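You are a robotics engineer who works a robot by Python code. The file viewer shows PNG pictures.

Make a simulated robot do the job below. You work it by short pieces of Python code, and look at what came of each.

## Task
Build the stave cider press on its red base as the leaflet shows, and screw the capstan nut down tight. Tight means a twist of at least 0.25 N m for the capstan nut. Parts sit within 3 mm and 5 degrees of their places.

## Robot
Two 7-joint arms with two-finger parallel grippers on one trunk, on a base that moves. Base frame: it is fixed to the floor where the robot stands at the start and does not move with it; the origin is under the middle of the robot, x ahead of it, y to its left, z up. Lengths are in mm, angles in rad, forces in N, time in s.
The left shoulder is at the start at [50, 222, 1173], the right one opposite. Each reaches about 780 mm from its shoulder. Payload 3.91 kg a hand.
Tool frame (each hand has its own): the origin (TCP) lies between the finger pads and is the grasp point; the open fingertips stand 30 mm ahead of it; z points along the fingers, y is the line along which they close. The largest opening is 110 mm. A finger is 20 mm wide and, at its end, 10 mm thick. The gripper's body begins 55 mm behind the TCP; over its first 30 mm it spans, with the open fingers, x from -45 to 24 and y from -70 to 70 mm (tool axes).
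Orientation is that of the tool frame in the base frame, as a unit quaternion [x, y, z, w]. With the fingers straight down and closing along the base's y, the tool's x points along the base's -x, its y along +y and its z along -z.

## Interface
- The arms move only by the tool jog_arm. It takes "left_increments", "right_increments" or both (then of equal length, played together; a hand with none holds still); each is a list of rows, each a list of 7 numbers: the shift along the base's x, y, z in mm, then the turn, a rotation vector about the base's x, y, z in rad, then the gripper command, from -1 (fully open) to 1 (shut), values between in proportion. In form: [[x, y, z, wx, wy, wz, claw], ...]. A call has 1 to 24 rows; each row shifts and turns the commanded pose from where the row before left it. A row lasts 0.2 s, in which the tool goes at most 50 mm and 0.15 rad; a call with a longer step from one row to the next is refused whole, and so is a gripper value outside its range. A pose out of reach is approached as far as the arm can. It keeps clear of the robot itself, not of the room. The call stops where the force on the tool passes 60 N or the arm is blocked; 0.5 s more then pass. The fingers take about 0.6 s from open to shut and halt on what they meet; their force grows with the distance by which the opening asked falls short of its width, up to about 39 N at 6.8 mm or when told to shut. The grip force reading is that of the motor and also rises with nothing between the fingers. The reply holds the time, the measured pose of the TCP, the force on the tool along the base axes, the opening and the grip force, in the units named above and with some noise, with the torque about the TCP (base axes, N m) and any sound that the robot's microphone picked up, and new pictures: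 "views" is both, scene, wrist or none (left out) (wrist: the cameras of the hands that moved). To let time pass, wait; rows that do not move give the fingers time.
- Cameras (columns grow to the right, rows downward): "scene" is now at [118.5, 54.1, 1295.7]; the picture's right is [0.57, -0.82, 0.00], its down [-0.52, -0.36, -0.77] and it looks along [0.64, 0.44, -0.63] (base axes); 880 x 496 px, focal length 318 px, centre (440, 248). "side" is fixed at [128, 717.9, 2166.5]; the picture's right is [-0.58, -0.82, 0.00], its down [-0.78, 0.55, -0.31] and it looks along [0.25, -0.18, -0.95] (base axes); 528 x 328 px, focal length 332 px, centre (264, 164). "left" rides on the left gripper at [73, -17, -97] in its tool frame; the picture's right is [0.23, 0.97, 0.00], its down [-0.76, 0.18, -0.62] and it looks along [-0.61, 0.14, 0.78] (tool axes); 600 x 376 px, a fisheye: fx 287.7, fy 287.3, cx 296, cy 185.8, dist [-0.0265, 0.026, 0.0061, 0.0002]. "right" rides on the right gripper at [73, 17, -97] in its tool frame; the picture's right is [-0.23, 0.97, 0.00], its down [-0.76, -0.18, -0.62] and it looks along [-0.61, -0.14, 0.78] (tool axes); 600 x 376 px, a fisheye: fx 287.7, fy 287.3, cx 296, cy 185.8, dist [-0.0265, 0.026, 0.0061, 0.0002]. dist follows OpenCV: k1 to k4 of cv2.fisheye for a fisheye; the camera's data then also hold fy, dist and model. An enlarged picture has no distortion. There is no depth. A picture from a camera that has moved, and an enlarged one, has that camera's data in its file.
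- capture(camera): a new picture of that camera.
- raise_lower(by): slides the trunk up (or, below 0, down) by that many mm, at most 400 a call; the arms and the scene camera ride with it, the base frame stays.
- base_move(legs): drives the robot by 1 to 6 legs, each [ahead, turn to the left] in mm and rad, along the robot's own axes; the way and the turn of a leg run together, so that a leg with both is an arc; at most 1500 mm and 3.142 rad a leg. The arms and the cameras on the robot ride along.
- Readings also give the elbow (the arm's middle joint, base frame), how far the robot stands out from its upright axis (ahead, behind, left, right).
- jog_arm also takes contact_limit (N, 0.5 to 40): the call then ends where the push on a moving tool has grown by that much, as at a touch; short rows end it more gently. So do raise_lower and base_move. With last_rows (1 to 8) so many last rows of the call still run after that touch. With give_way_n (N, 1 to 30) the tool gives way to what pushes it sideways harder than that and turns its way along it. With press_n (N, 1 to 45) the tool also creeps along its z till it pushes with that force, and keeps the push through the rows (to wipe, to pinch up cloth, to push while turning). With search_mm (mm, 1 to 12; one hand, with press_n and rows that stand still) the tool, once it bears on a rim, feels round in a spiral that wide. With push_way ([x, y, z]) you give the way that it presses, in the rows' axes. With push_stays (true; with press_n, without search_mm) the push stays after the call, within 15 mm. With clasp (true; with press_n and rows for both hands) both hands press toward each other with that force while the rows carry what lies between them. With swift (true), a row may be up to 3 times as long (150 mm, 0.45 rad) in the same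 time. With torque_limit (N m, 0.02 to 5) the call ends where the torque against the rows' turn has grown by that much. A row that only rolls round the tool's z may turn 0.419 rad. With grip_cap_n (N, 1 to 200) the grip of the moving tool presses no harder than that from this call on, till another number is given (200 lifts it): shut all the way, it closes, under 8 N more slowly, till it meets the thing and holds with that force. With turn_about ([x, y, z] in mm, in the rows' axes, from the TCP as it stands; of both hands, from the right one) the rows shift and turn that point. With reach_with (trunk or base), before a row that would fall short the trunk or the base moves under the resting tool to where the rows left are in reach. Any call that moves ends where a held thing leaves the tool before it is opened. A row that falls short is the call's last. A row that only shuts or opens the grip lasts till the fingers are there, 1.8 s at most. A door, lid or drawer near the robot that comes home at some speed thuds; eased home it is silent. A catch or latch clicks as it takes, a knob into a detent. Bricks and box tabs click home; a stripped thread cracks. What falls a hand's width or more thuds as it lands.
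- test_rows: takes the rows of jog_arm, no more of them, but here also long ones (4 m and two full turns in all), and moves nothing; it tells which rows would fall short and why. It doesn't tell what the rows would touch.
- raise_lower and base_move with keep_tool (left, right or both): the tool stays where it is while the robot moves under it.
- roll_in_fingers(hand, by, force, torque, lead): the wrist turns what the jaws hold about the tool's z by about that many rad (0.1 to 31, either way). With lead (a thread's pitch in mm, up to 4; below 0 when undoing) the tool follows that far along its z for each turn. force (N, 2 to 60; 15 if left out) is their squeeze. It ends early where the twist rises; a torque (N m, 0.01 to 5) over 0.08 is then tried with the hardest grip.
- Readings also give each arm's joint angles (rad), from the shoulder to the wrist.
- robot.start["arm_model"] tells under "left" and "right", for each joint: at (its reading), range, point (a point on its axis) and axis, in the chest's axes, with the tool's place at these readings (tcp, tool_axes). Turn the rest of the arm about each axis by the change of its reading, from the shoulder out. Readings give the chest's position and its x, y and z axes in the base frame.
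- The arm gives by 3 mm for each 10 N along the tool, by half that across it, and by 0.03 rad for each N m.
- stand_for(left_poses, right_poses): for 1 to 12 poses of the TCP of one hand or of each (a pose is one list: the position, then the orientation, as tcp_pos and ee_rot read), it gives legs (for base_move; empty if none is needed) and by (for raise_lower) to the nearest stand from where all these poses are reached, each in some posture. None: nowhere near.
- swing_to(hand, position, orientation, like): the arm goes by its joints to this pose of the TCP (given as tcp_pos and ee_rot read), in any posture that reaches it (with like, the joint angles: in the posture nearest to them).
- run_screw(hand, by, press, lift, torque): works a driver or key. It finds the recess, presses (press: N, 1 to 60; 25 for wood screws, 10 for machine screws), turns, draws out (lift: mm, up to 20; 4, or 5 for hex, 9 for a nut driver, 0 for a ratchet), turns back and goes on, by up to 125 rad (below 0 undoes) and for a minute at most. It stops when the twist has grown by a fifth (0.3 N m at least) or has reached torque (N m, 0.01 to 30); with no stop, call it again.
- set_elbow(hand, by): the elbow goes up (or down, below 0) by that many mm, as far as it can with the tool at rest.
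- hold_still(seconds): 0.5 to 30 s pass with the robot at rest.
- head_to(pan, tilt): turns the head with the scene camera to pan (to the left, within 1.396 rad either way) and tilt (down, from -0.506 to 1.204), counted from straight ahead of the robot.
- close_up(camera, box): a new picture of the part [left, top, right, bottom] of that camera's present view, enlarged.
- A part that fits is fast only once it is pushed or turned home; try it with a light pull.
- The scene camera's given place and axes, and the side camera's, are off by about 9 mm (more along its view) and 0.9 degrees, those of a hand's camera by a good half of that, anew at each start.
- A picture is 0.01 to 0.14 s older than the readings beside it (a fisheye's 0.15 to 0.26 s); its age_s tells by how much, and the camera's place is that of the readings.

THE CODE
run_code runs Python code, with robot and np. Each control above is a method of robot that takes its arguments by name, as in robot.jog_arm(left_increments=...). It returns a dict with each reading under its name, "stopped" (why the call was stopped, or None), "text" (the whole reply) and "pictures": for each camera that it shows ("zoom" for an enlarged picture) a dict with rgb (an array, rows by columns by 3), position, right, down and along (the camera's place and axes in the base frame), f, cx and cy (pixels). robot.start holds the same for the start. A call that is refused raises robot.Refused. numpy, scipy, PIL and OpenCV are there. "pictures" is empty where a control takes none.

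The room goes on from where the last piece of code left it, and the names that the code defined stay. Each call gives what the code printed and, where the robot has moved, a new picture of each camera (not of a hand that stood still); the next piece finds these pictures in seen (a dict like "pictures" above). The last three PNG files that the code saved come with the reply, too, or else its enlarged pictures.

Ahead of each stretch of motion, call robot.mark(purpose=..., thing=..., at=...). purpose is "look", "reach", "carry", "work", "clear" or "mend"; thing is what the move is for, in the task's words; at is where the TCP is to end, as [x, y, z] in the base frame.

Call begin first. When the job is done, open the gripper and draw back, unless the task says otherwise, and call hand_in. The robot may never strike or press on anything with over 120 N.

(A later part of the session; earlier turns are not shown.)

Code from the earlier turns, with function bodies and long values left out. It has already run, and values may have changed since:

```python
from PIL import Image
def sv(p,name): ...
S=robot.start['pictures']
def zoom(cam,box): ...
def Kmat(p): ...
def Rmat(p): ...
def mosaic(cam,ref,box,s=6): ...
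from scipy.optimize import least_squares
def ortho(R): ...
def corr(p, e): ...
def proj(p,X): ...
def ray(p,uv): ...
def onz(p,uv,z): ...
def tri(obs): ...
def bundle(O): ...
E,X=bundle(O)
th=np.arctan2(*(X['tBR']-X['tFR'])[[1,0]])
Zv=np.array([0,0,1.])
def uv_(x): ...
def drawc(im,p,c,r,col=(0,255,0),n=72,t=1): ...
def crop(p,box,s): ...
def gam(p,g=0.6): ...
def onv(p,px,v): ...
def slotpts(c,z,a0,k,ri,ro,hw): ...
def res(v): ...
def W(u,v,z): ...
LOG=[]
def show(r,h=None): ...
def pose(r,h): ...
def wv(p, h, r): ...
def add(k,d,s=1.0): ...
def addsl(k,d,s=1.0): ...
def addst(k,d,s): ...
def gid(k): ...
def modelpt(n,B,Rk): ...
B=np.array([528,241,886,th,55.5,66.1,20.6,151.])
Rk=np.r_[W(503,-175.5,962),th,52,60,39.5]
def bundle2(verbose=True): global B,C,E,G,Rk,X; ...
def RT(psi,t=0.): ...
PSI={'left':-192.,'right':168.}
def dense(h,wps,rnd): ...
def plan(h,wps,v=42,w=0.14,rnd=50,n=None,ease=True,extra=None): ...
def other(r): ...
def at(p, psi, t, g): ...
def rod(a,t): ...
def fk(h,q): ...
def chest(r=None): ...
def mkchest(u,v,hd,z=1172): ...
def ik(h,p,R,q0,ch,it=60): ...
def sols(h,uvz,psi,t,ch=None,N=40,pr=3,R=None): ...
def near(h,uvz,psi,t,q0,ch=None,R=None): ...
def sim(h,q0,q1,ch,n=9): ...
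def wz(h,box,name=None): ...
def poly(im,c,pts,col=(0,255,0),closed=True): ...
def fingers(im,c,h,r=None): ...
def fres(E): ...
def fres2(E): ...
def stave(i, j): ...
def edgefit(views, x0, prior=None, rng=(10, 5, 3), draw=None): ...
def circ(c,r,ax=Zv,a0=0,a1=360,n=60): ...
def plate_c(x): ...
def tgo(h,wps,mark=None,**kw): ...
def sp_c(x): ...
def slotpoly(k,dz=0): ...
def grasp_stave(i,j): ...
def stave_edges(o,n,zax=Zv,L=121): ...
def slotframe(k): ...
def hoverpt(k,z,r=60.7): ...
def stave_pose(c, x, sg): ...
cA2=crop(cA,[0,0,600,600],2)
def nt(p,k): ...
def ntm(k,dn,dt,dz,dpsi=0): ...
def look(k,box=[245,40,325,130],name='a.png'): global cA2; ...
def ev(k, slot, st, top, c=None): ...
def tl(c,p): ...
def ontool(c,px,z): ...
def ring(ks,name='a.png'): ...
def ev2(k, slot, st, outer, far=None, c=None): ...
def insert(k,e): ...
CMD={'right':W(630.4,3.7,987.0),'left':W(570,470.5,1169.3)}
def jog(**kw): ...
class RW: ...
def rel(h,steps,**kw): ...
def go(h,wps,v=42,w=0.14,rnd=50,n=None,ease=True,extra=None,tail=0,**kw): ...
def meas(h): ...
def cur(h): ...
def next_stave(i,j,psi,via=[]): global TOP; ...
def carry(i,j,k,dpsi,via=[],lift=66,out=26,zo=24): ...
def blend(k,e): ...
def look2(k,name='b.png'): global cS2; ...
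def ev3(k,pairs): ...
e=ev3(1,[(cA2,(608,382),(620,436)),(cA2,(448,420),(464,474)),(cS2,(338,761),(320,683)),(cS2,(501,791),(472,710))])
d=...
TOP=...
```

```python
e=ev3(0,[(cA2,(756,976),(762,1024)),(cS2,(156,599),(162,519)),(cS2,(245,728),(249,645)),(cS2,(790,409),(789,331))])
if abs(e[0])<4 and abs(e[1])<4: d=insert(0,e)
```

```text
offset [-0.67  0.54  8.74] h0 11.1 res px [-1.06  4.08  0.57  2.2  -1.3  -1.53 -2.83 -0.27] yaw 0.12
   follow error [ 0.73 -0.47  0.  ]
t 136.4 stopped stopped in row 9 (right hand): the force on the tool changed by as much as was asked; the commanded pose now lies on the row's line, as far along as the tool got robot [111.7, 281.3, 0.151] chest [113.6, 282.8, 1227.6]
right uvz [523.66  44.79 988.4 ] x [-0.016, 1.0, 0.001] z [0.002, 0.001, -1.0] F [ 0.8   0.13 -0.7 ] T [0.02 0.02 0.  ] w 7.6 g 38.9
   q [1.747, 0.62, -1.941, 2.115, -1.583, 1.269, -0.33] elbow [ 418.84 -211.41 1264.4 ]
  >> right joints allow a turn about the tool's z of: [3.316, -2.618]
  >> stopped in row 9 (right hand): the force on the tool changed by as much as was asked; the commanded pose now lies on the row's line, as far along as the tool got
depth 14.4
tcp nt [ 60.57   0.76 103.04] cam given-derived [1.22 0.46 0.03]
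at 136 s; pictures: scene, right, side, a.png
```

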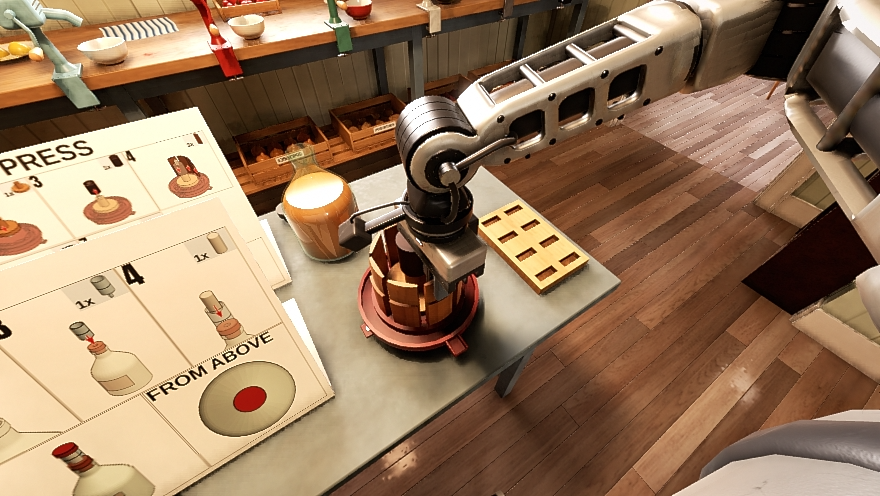

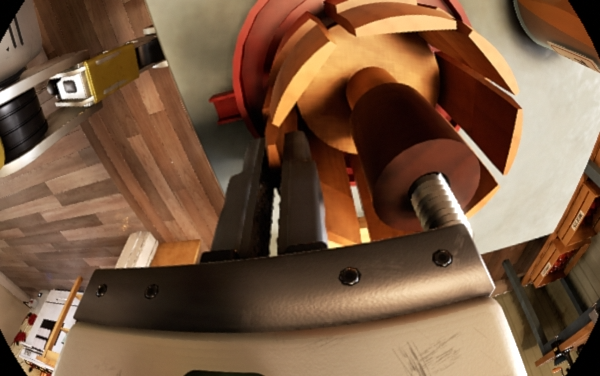

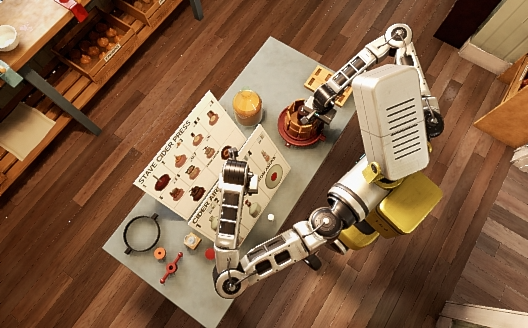

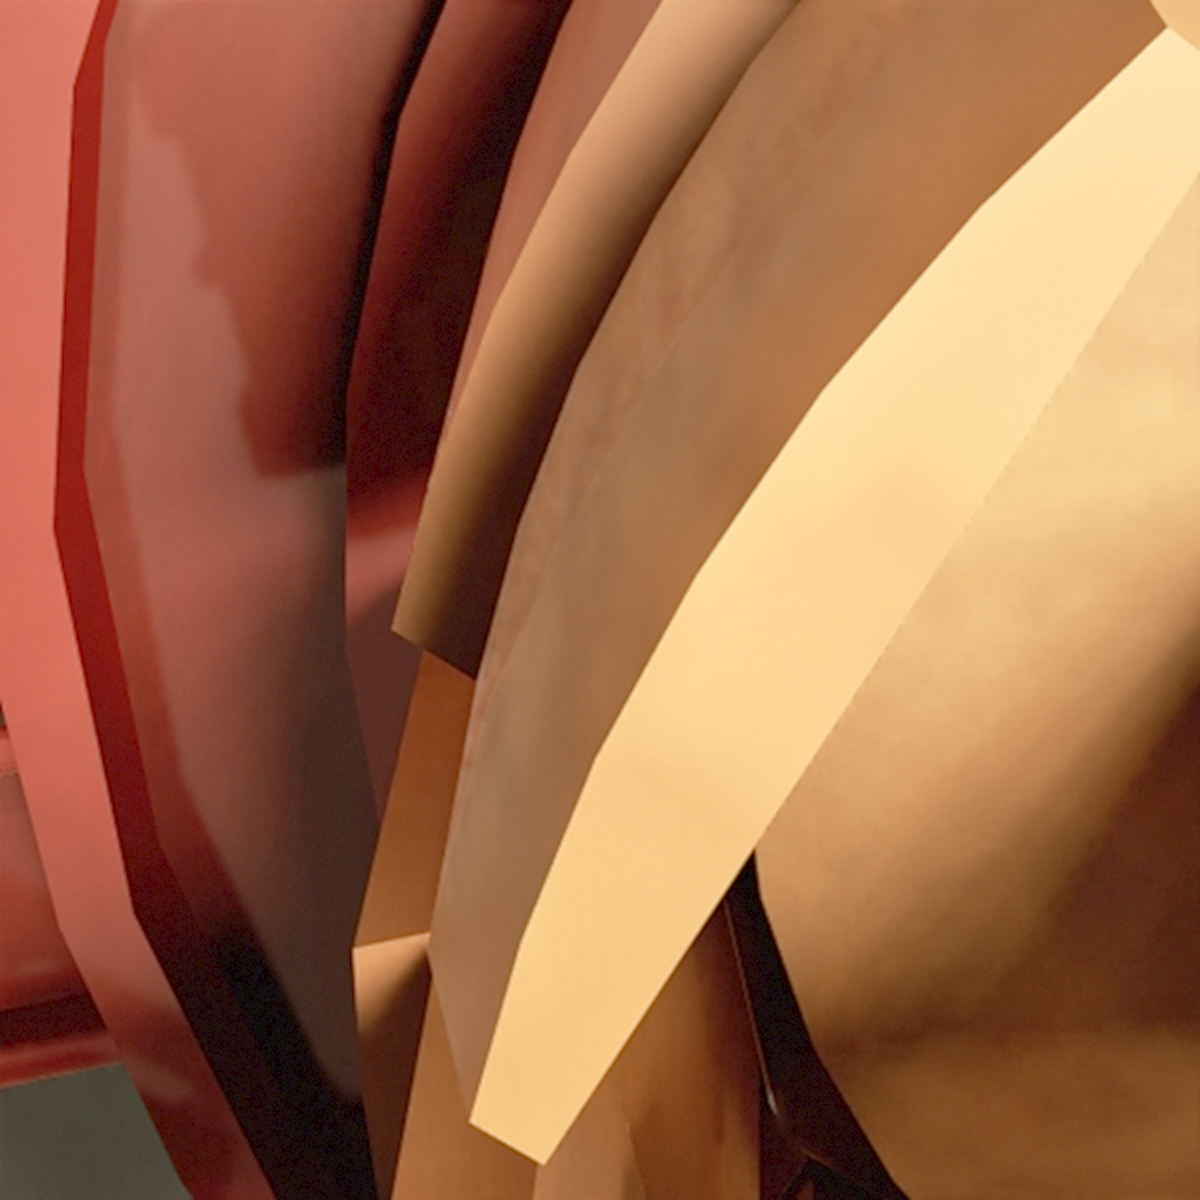

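```python
robot.mark(purpose='clear',thing='stave',at=W(445,-90,1090).tolist())
r=rel('right',[[0,0,0,0,22]]);c0=cur('right')
r=tgo('right',[[c0[0],c0[1],c0[2]+60,c0[3],0,22],[445,-90,1090,c0[3],0,22]],('clear','stave'),rnd=22)
ring(range(8),'c.png')
H1=corr(zoom('side',[98,205,186,260]),E['side']);H1=crop(H1,[100,0,430,328],3);sv(gam(H1,.5),'a.png')
H2=crop(corr(wz('left',[25,40,115,135]),E['left']),[0,0,600,600],2);sv(gam(H2,.5),'b.png')
cs=corr(S['side'],E['side'])
for px in [(468,72),(510,120),(438,35)]: print([uv_(onz(cs,px,z)).round() for z in (0,800)])
```

```text
follow error [ 0.55 -0.47  0.  ]
t 137.1 stopped None robot [111.7, 281.3, 0.151] chest [113.7, 282.8, 1227.7]
right uvz [523.63  44.7  988.4 ] x [-0.016, 1.0, 0.0] z [0.0, 0.0, -1.0] F [-0.83 -0.22 -0.4 ] T [-0.    0.02  0.02] w 21.6 g 0.1
   q [1.747, 0.62, -1.941, 2.115, -1.583, 1.269, -0.328] elbow [ 418.84 -211.41 1264.4 ]
  >> left_mean force: [-0.27, 0.13, -0.16]
  >> right_mean force: [-0.02, 0.24, 0.02]
  >> right joints allow a turn about the tool's z of: [3.316, -2.618]
7 every row is in reach
   follow error [-2.63 -0.26  2.  ]
t 138.8 stopped None robot [111.7, 281.3, 0.151] chest [114.1, 283.2, 1227.6]
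right uvz [ 442.37  -90.26 1092.  ] x [-0.016, 1.0, 0.002] z [0.003, 0.002, -1.0] F [ 0.04  0.09 -0.3 ] T [-0.01 -0.02  0.02] w 21.6 g 0.1
   q [2.026, 1.283, -1.831, 2.374, -1.354, 1.6, -0.723] elbow [ 241.01 -293.18 1271.2 ]
  >> right joints allow a turn about the tool's z of: [3.665, -2.269]
[array([  -86., -1424.,     0.]), array([  82., -667.,  800.])]
[array([ -496., -1220.,     0.]), array([-177., -539.,  800.])]
[array([  246., -1607.,     0.]), array([ 292., -783.,  800.])]
at 139 s; pictures: scene, right, side, c.png, a.png, b.png
```

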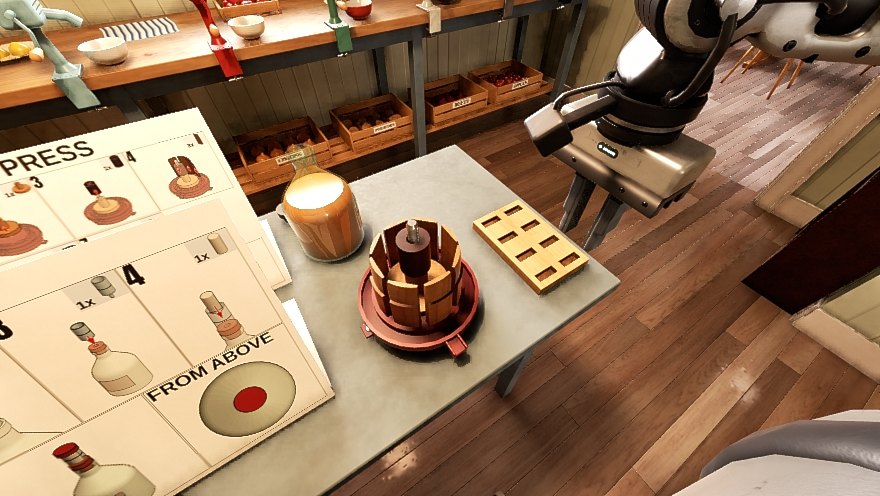

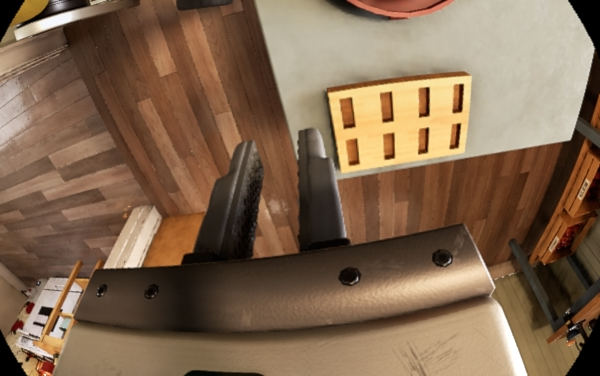

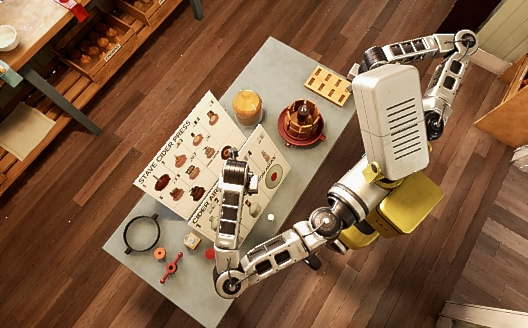

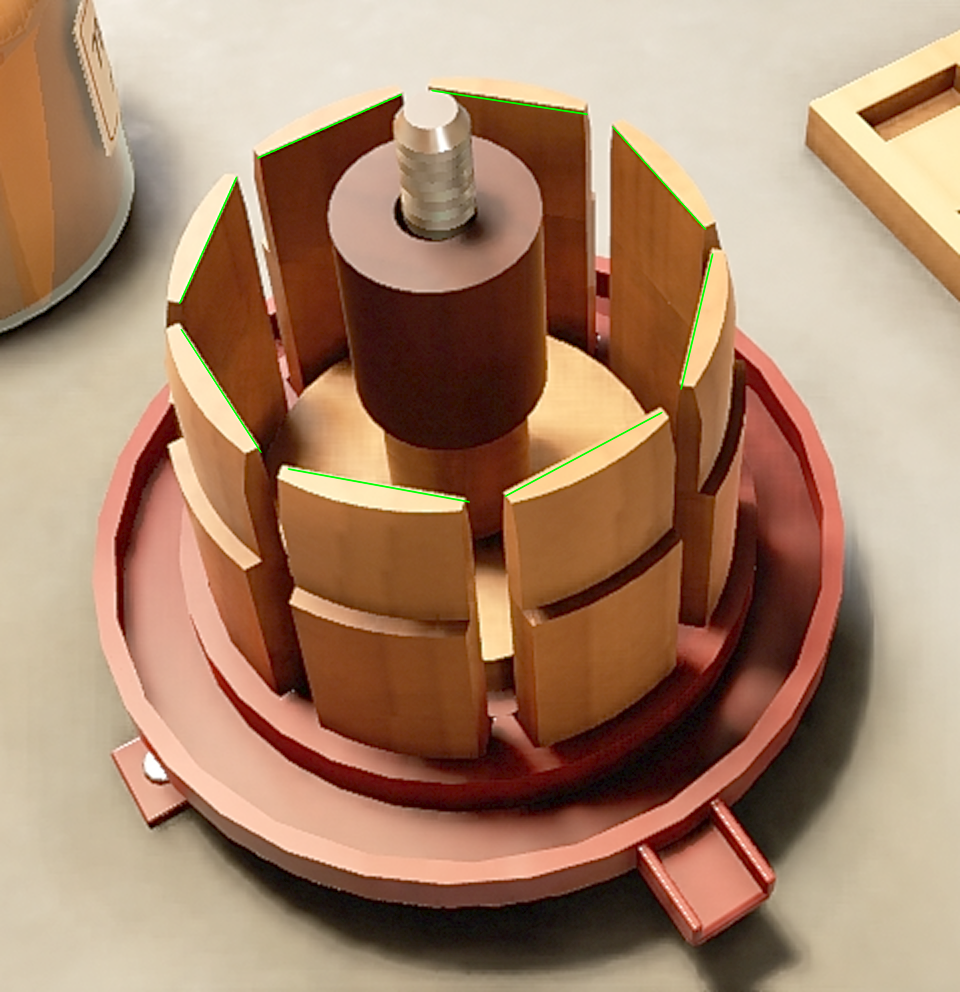

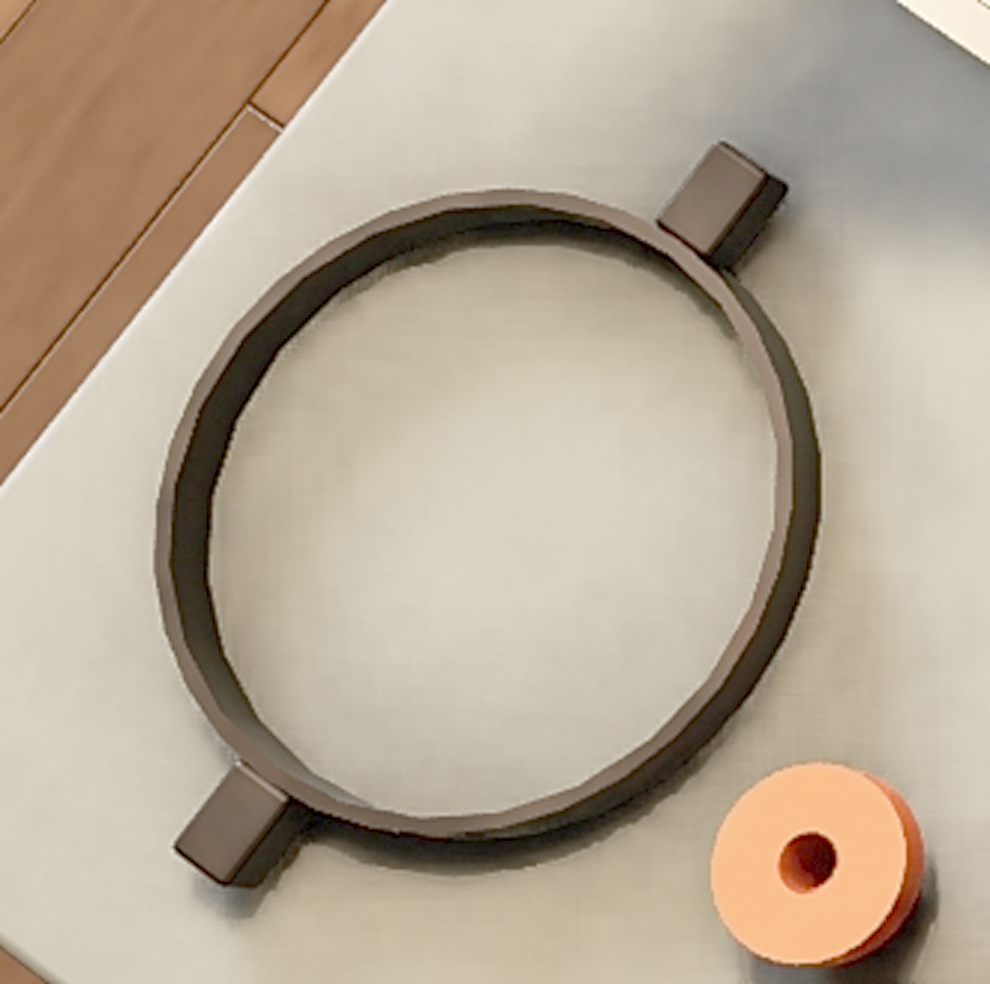

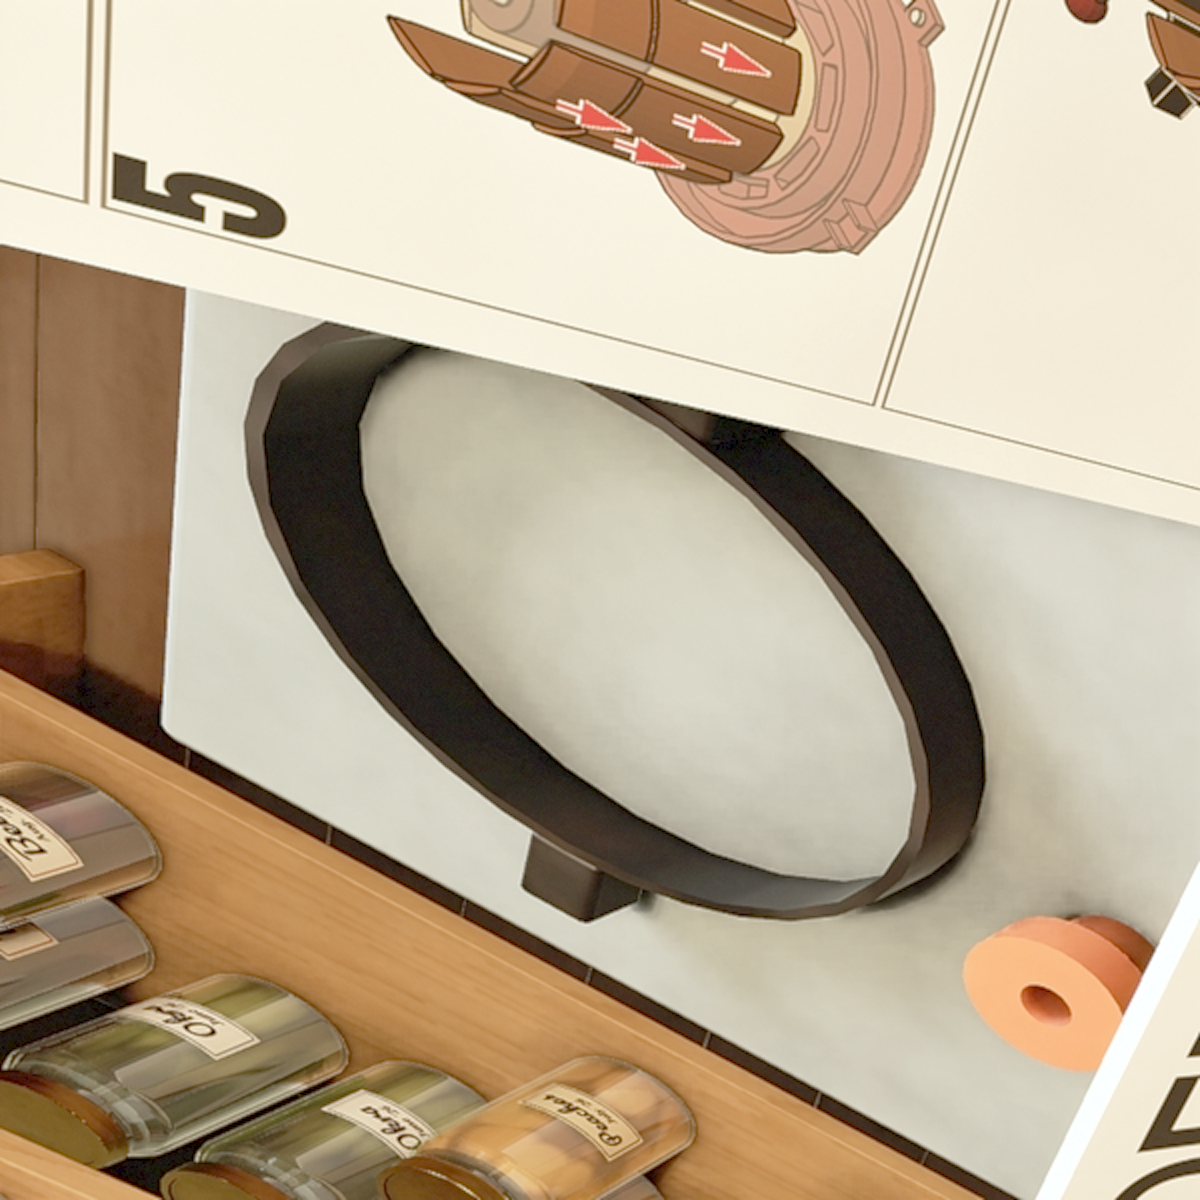

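```python
for n,a,b in [('lug2 end back',(174,848),(522,885)),('lug2 end front',(226,884),(586,921)),('lug2 root back',(241,762),(533,838)),('lug2 root front',(291,799),(600,872)),('bung',(808,861),(1046,1005))]: print(n,uv_(tri([(H1,a),(H2,b)])))
def hoop_c(x): c=W(*x[:3]);return [circ(c,x[3],n=100),circ(c,x[4],n=100)]
xh=edgefit([(H1,hoop_c),(H2,hoop_c)],np.array([855,781,856,66,70]),prior=np.array([10,10,10,2,2]),rng=(16,8,4),draw='a.png');print(xh)
for px in [(721,141),(770,176),(658,222),(708,257)]: print(uv_(onz(H1,px,xh[2])))
chA=mkchest(207,520,-45,1228);q=LOG[-1]['left_joint angles']
for n,p,ps in [('above',[855,863,1170],-90),('lug',[855,863,872],-90),('press hi',[584,128,1100],-90),('press',[584,128,978],-90),('nut',[673,815,875],-90)]:
    print(n);near('left',p,ps,0,[1.5,1.5 if p[1]>500 else .3,-1.5,1,-1.5,1.4,0],chA)
```

```text
lug2 end back [861.32 873.88 856.4 ]
lug2 end front [846.57 873.14 857.13]
lug2 root back [859.61 851.65 860.07]
lug2 root front [845.91 851.7  858.66]
bung [742.67 797.77 868.69]
   edge fit median res 0.82 px, inliers 0.67
[853.56 782.27 859.28  65.71  69.26]
[860.67 690.47 859.28]
[846.62 690.34 859.28]
[860.56 712.17 859.28]
[846.38 711.87 859.28]
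above
  none
lug
  q [ 1.16  1.61 -1.92  1.   -1.08  0.96 -1.55] elbow [ 613.  850. 1219.]
press hi
  q [ 1.68 -0.02 -1.55  0.86 -1.5   1.66  0.09] elbow [ 590.  415. 1262.]
press
  q [ 1.48 -0.02 -1.64  0.86 -1.6   1.46  0.09] elbow [ 591.  415. 1200.]
nut
  q [ 1.23  2.1  -2.03  1.95 -1.69  0.81 -0.94] elbow [ 494.  922. 1265.]
at 139 s; pictures: none, as the robot has not moved
```

```python
robot.mark(purpose='reach',thing='hoop',at=W(853.5,863,872).tolist())
r=robot.base_move(legs=[[0,-1.35],[-298,0],[0,0.77]]);show(r);other(r)
cp,cR=chest();print(uv_(cp),np.degrees(np.arctan2(cR[1,0],cR[0,0])-th),'shoulder',uv_(cp+cR@[50,222,0]))
for h in CMD: CMD[h]=np.array(r[h+'_tcp_pos'])
PSI['left']=-91;PSI['right']=57
```

```text
t 146.3 stopped None robot [11.9, 558.0, -0.43] chest [11.7, 557.4, 1227.4]
left uvz [ 646.37  524.12 1166.6 ] x [-0.026, -1.0, -0.006] z [0.001, 0.006, -1.0] F [0.8  0.13 0.8 ] T [-0.04 -0.    0.01] w 45.8 g 0.1
   q [1.428, 1.349, -0.897, 2.206, -1.262, 2.019, 0.112] elbow [ 665.16  781.3  1229.2 ]
right uvz [ 233.17  125.95 1092.  ] x [0.535, 0.845, -0.0] z [-0.003, 0.001, -1.0] F [ 1.08  0.02 -0.2 ] T [-0.01  0.    0.02] w 21.6 g 0.1
   q [2.023, 1.279, -1.827, 2.368, -1.354, 1.604, -0.724] elbow [ -45.26   62.15 1270.3 ]
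[ 206.66  517.81 1227.4 ] -45.546449344093645 shoulder [ 400.14  637.59 1227.45]
at 146 s; pictures: scene, right, left, side
```

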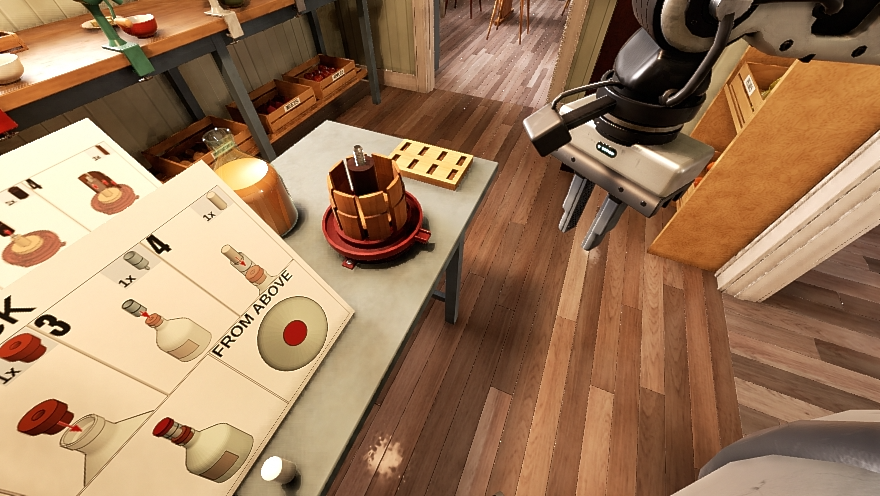

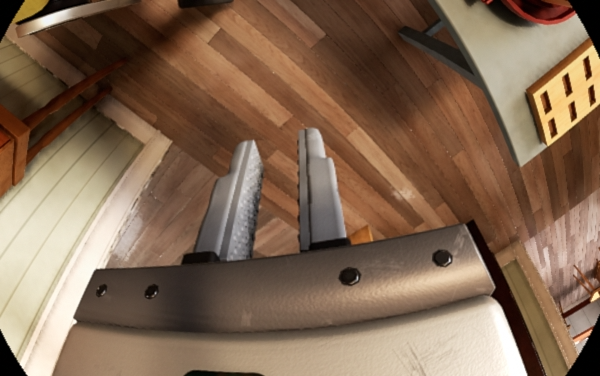

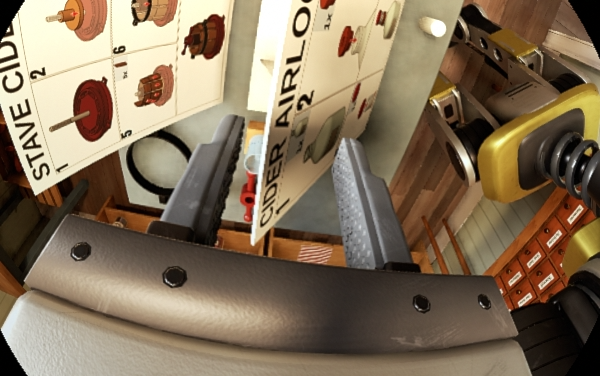

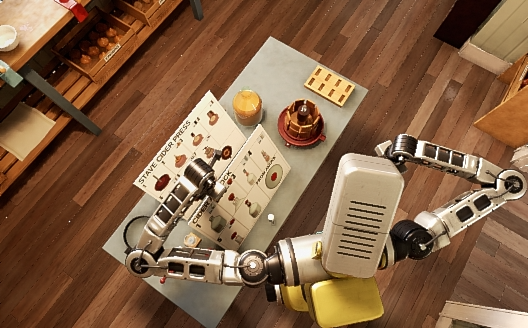

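```python
def pressview(name,extra=None):
    global cP
    p=proj(corr(robot.capture(camera='scene')['pictures']['scene'],E['scene']),np.r_[B[:2],950]);c=corr(zoom('scene',[p[0]-70,p[1]-70,p[0]+70,p[1]+70]),E['scene']);cP=c=crop(c,[190,0,690,496],2);im=gam(c,.6)['rgb'].copy()
    for k in range(8):
        n,t=slotframe(k);o=B[:3]+56.9*n+98*Zv;poly(im,c,[o-19.5*t,o+19.5*t])
    poly(im,c,circ(modelpt('spin',B,Rk),5.4))
    for cv in (extra or []): poly(im,c,cv,(0,255,255),closed=False)
    Image.fromarray(im).save(name)
pressview('c.png')
r=tgo('left',[[730,800,1165,-90,0,40],[853.5,864,1020,-90,0,36],[853.5,864,915,-90,0,34]],('reach','hoop'),v=46,rnd=[60,60])
cH=corr(wz('left',[170,0,420,200]),E['left']);xh2=edgefit([(cH,hoop_c)],xh,prior=np.array([5,5,.5,2,2]),rng=(16,8,3),draw='a.png');print(xh2)
cL=crop(corr(wz('left',[245,40,335,150]),E['left']),[0,0,600,600],2);sv(gam(cL,.5),'b.png')
```

```text
15 every row is in reach
   follow error [ 1.26  1.39 -0.8 ]
t 149.7 stopped None robot [11.9, 558.0, -0.43] chest [11.9, 557.6, 1227.4]
left uvz [854.76 865.39 914.2 ] x [0.001, -1.0, 0.0] z [0.0, 0.0, -1.0] F [ 0.41 -0.05  0.3 ] T [0.01 0.01 0.01] w 34.0 g 0.0
   q [1.025, 1.716, -1.662, 1.091, -1.175, 1.061, -1.506] elbow [ 597.44  865.01 1239.1 ]
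  >> left joints allow a turn about the tool's z of: [1.396, -4.538]
   edge fit median res 0.00 px, inliers 0.97
[853.28 780.45 859.28  68.35  68.35]
at 150 s; pictures: scene, left, side, c.png, a.png, b.png
```

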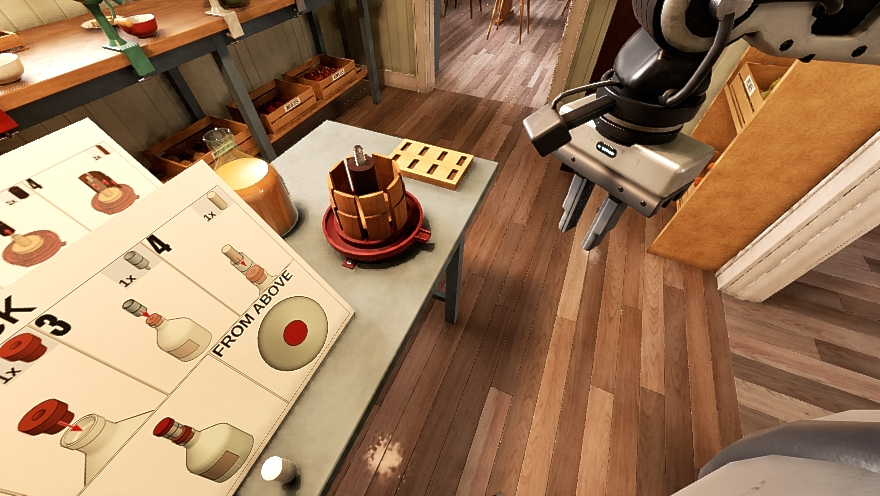

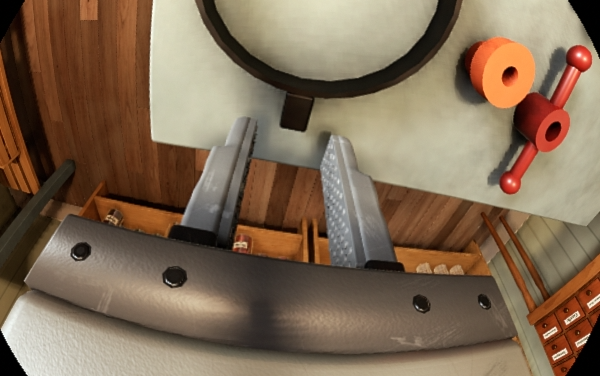

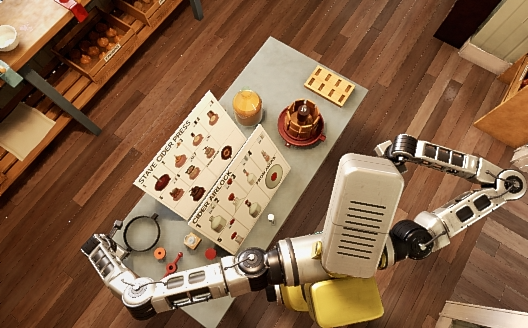

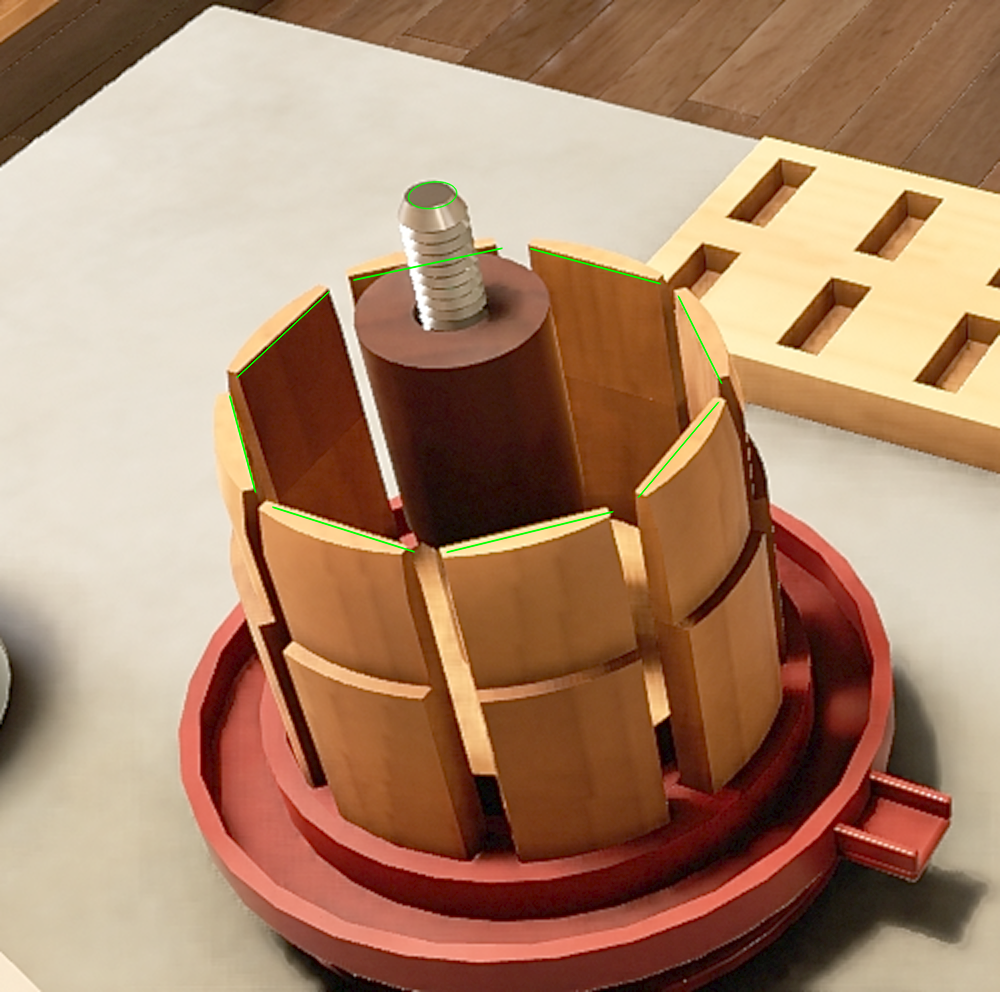

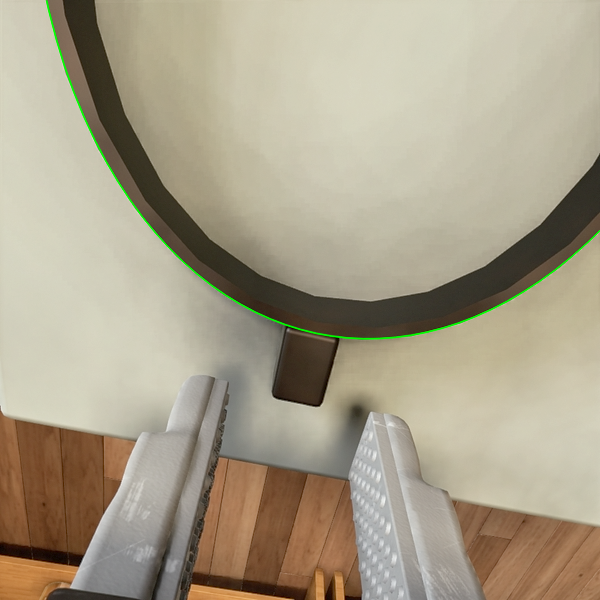

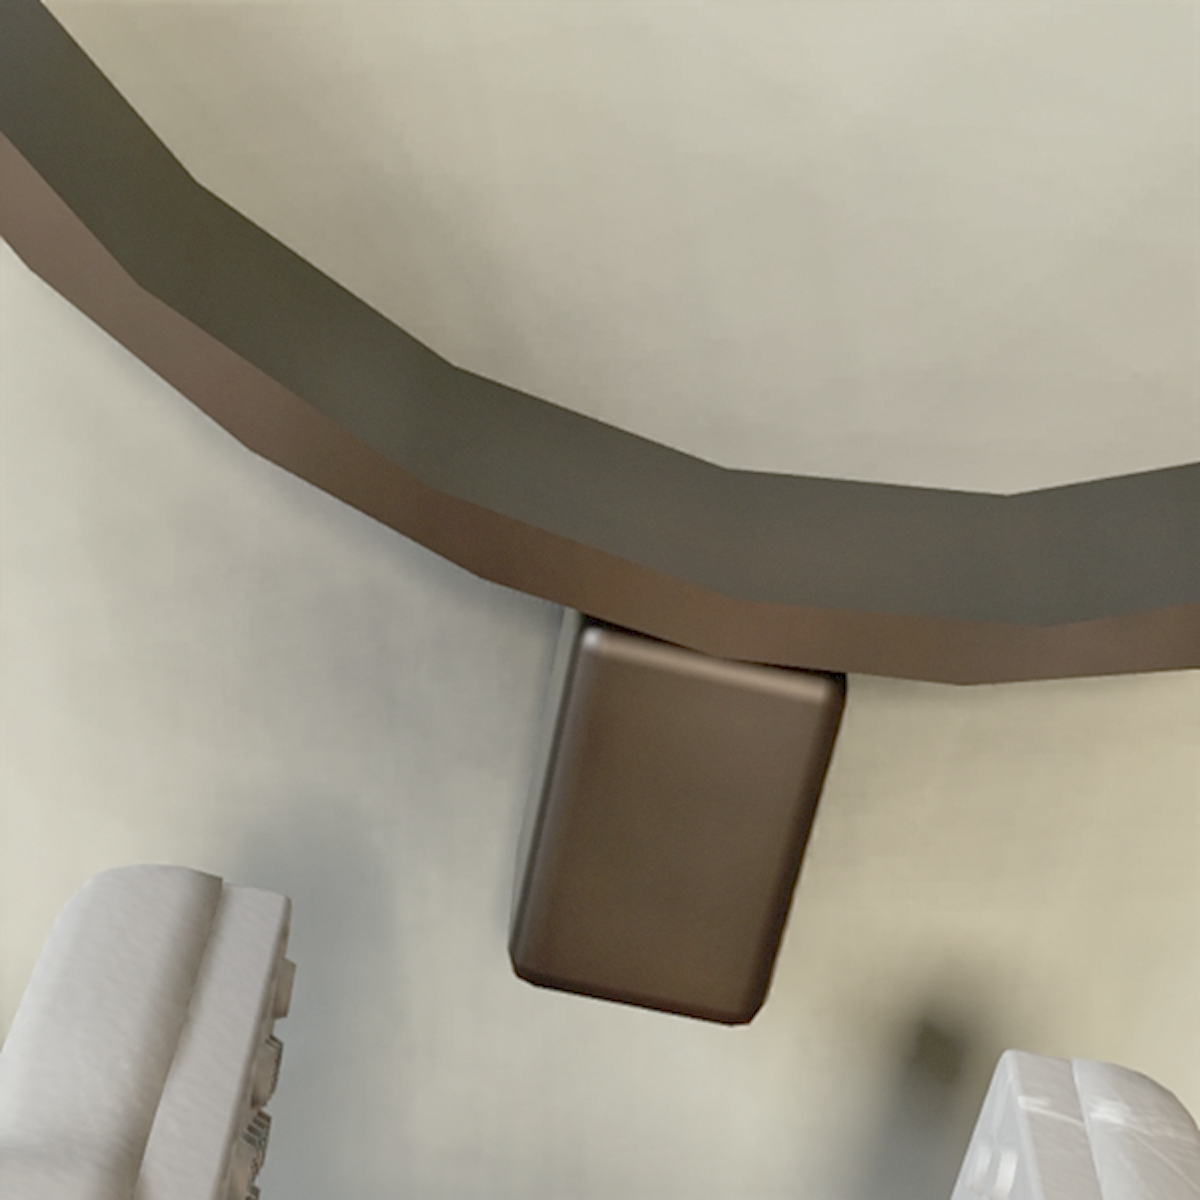

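```python
for z in (856,858,860): print(z,[uv_(onz(cL,px,z))[:2].round(1).tolist() for px in [(582,622),(848,682),(508,980),(763,1028),(733,596),(722,657)]])
for z in (836,838,840): print(z,uv_(onz(cL,(724,468),z)))
cN=crop(corr(wz('left',[490,35,600,205]),E['left']),[0,0,600,600],2);im=gam(cN,.6)['rgb'].copy()
poly(im,cN,circ(X['nut'],18));poly(im,cN,circ(X['nut'],8.5));poly(im,cN,circ(np.r_[X['nut'][:2],838],18));Image.fromarray(im).save('c.png')
pts=np.array([uv_(onz(cL,px,857.5)) for px in [(582,622),(848,682),(508,980),(763,1028)]]);lug=pts.mean(0);print(lug)
m=meas('left');d=np.array([lug[0]-m[0],lug[1]+1.5-m[1],871.5-914.6]);print(d)
robot.mark(purpose='reach',thing='hoop',at=W(*(m[:3]+d)).tolist())
r=rel('left',[[d[0],d[1],d[2]*.45,0,32],[0,0,d[2]*.4,0,28],[0,0,d[2]*.15],[0,0,0,0,22],[0,0,0,0,0]])
cL2=crop(corr(wz('left',[200,20,400,200]),E['left']),[0,0,600,600],2);sv(gam(cL2,.5),'b.png')
```

```text
856 [[860.4, 850.0], [845.2, 849.9], [860.3, 872.2], [844.5, 871.9], [852.7, 846.7], [852.4, 850.1]]
858 [[860.5, 849.3], [845.6, 849.2], [860.4, 871.2], [844.9, 870.8], [852.9, 846.0], [852.7, 849.4]]
860 [[860.6, 848.5], [845.9, 848.5], [860.5, 870.1], [845.2, 869.8], [853.1, 845.4], [852.9, 848.7]]
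836 [852.95 846.12 836.  ]
838 [853.13 845.53 838.  ]
840 [853.31 844.93 840.  ]
[852.78 860.34 857.5 ]
[ -1.98  -3.55 -43.1 ]
   follow error [1.37 1.2  0.66]
t 151.7 stopped None robot [11.9, 558.0, -0.43] chest [11.8, 557.6, 1227.4]
left uvz [853.14 861.93 872.4 ] x [0.001, -1.0, 0.0] z [0.0, 0.0, -1.0] F [-0.25  0.2   0.6 ] T [ 0.13 -0.04 -0.02] w 15.8 g 39.4
   q [0.967, 1.628, -1.754, 1.025, -1.061, 0.942, -1.552] elbow [ 614.24  845.14 1229.7 ]
  >> left_mean force: [0.18, -0.24, 0.12]
  >> right_mean force: [0.01, 0.37, 0.02]
  >> left joints allow a turn about the tool's z of: [1.396, -4.538]
at 152 s; pictures: scene, left, side, c.png, b.png
```

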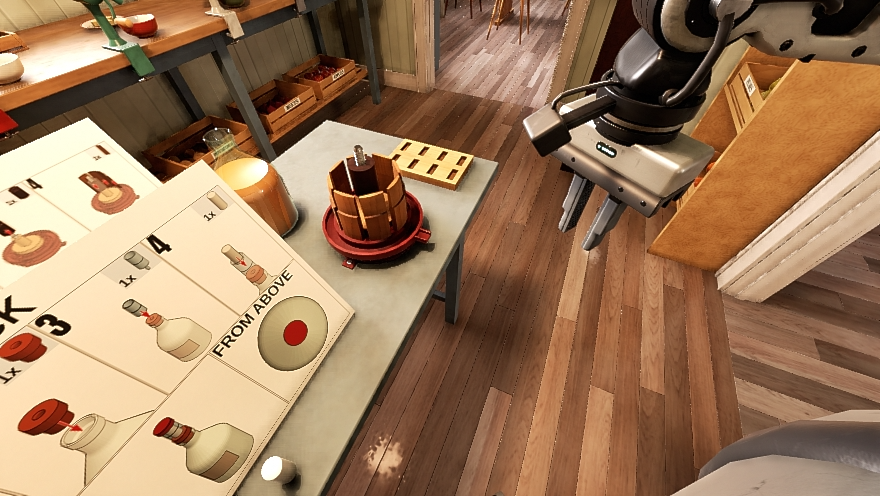

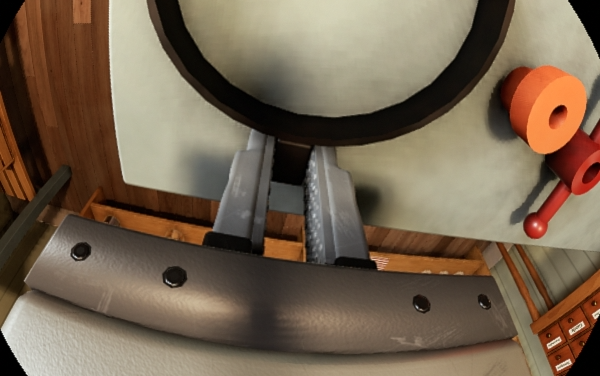

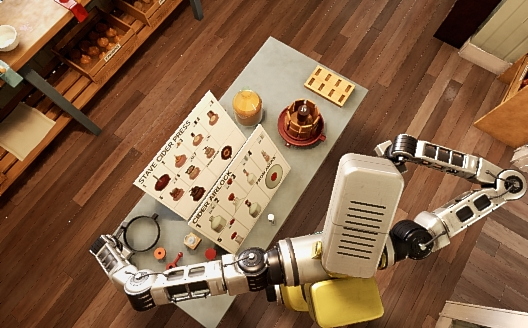

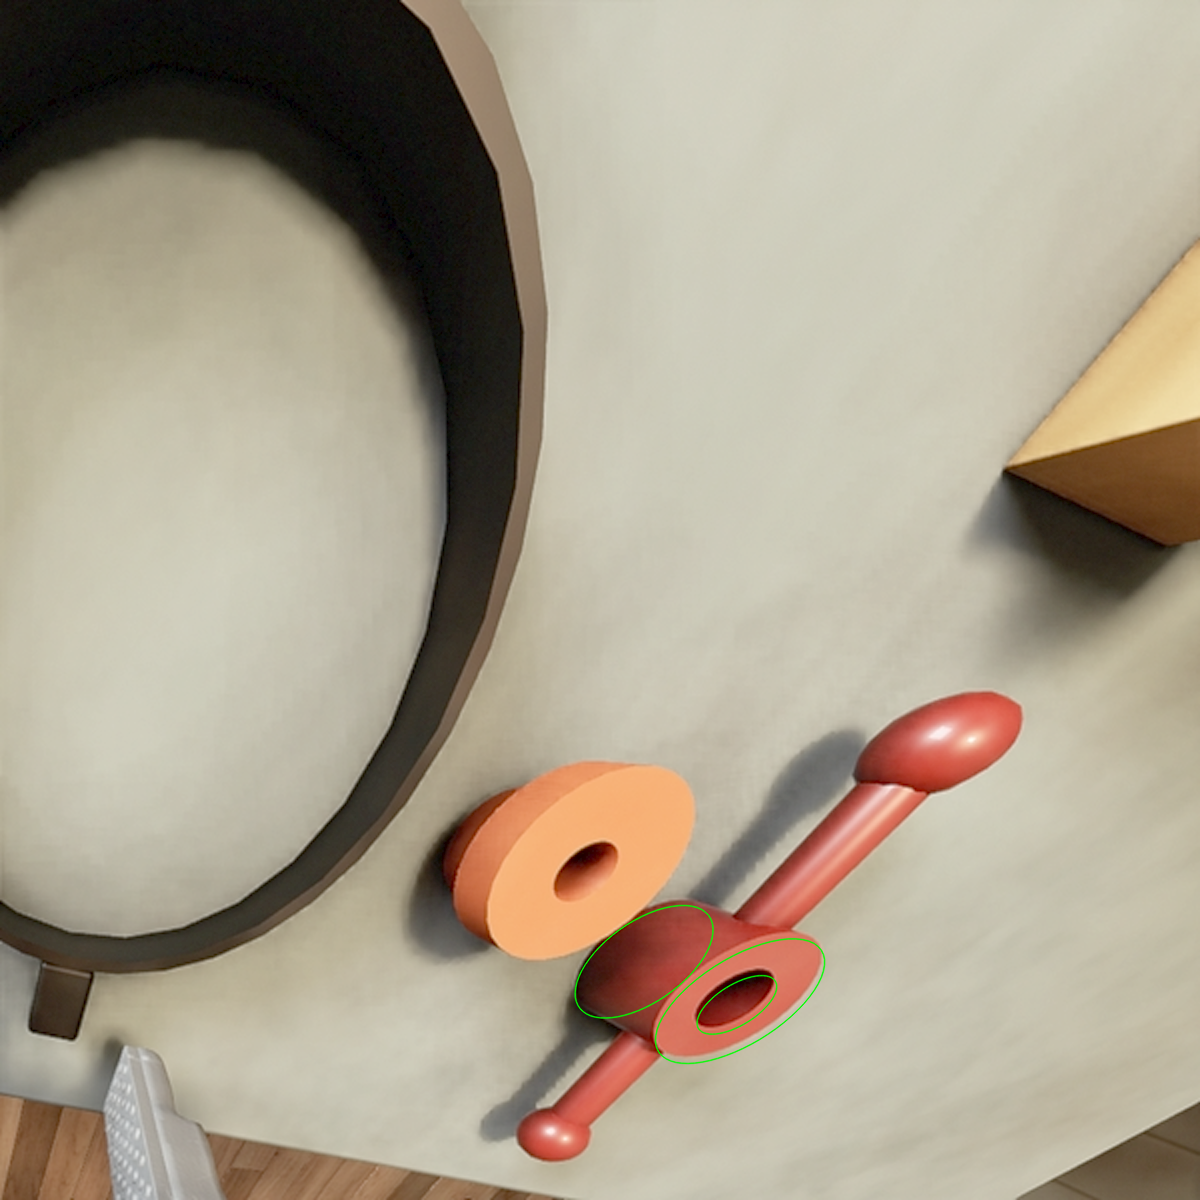

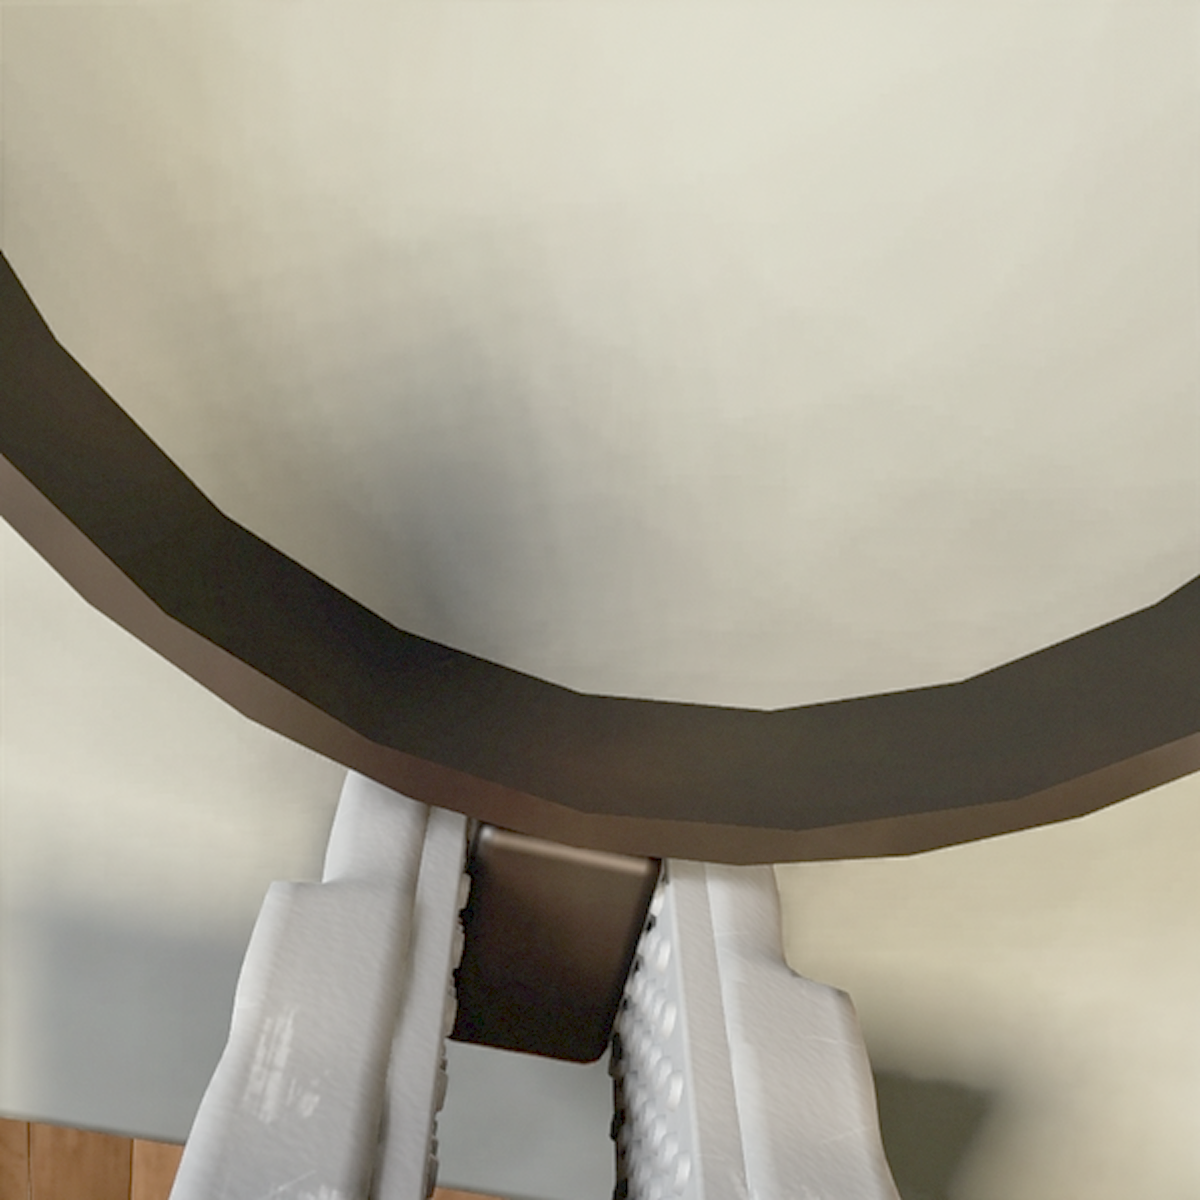

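```python
def hoop_w(c):
    def f(x):
        ctr=c['tcp']+c['R']@x[:3];ax=-(c['R']@np.array([x[3],x[4],1]));return [circ(ctr,x[5],ax,-10,190,90),circ(ctr-20*ax,x[6],ax,-10,190,90)]
    return f
def hoopfit(x0,prior,draw):
    cs=[corr(wz('left',b),E['left']) for b in ([140,0,300,160],[320,0,520,160])]
    return edgefit([(c,hoop_w(c)) for c in cs],x0,prior=prior,rng=(20,8,3),draw=draw),cs[0]
xg,c=hoopfit(np.array([82.5,0,14.5,0,0,70,65.7]),np.array([3,3,1,.003,.003,.5,.5]),'a.png');print(xg.tolist())
r=tgo('left',[[851,861,960,-90,0,0],[790,850,1185,-90,0,0],[715,500,1185,-90,0,0],[583.5,128.5,1160,-89.5,0,0],[583.5,128.5,1034,-89.5,0,0]],('carry','hoop'),v=46,rnd=[40,50,150,45])
if r:
    xg2,c=hoopfit(xg,np.array([3,3,3,.1,.02,.01,.01]),'b.png');print(xg2.tolist());ctr=c['tcp']+c['R']@xg2[:3];ax=-(c['R']@np.array([xg2[3],xg2[4],1]));print(uv_(ctr),uv_(ax)*1000)
    pressview('c.png',[circ(ctr,xg2[5],ax),circ(ctr-20*ax,xg2[5],ax)])
```

```text
edge fit median res 0.00 px, inliers 0.98
[81.41915497502964, 1.1568048856991784, 11.908899559600789, -0.00021491191680527455, -0.02279063577059978, 70.05778176180155, 65.50322074879378]
27 left hand would fall short: row 11, 12, 13, 14 (row 11: joint 1, 2 at its end (1 is at the shoulder); short by 92.0 mm and 0.0 rad; another posture of the arm reaches the last pose; with reach_with the robot looks for a place from which the rows are in reach)
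at 152 s; pictures: scene, side, a.png
```

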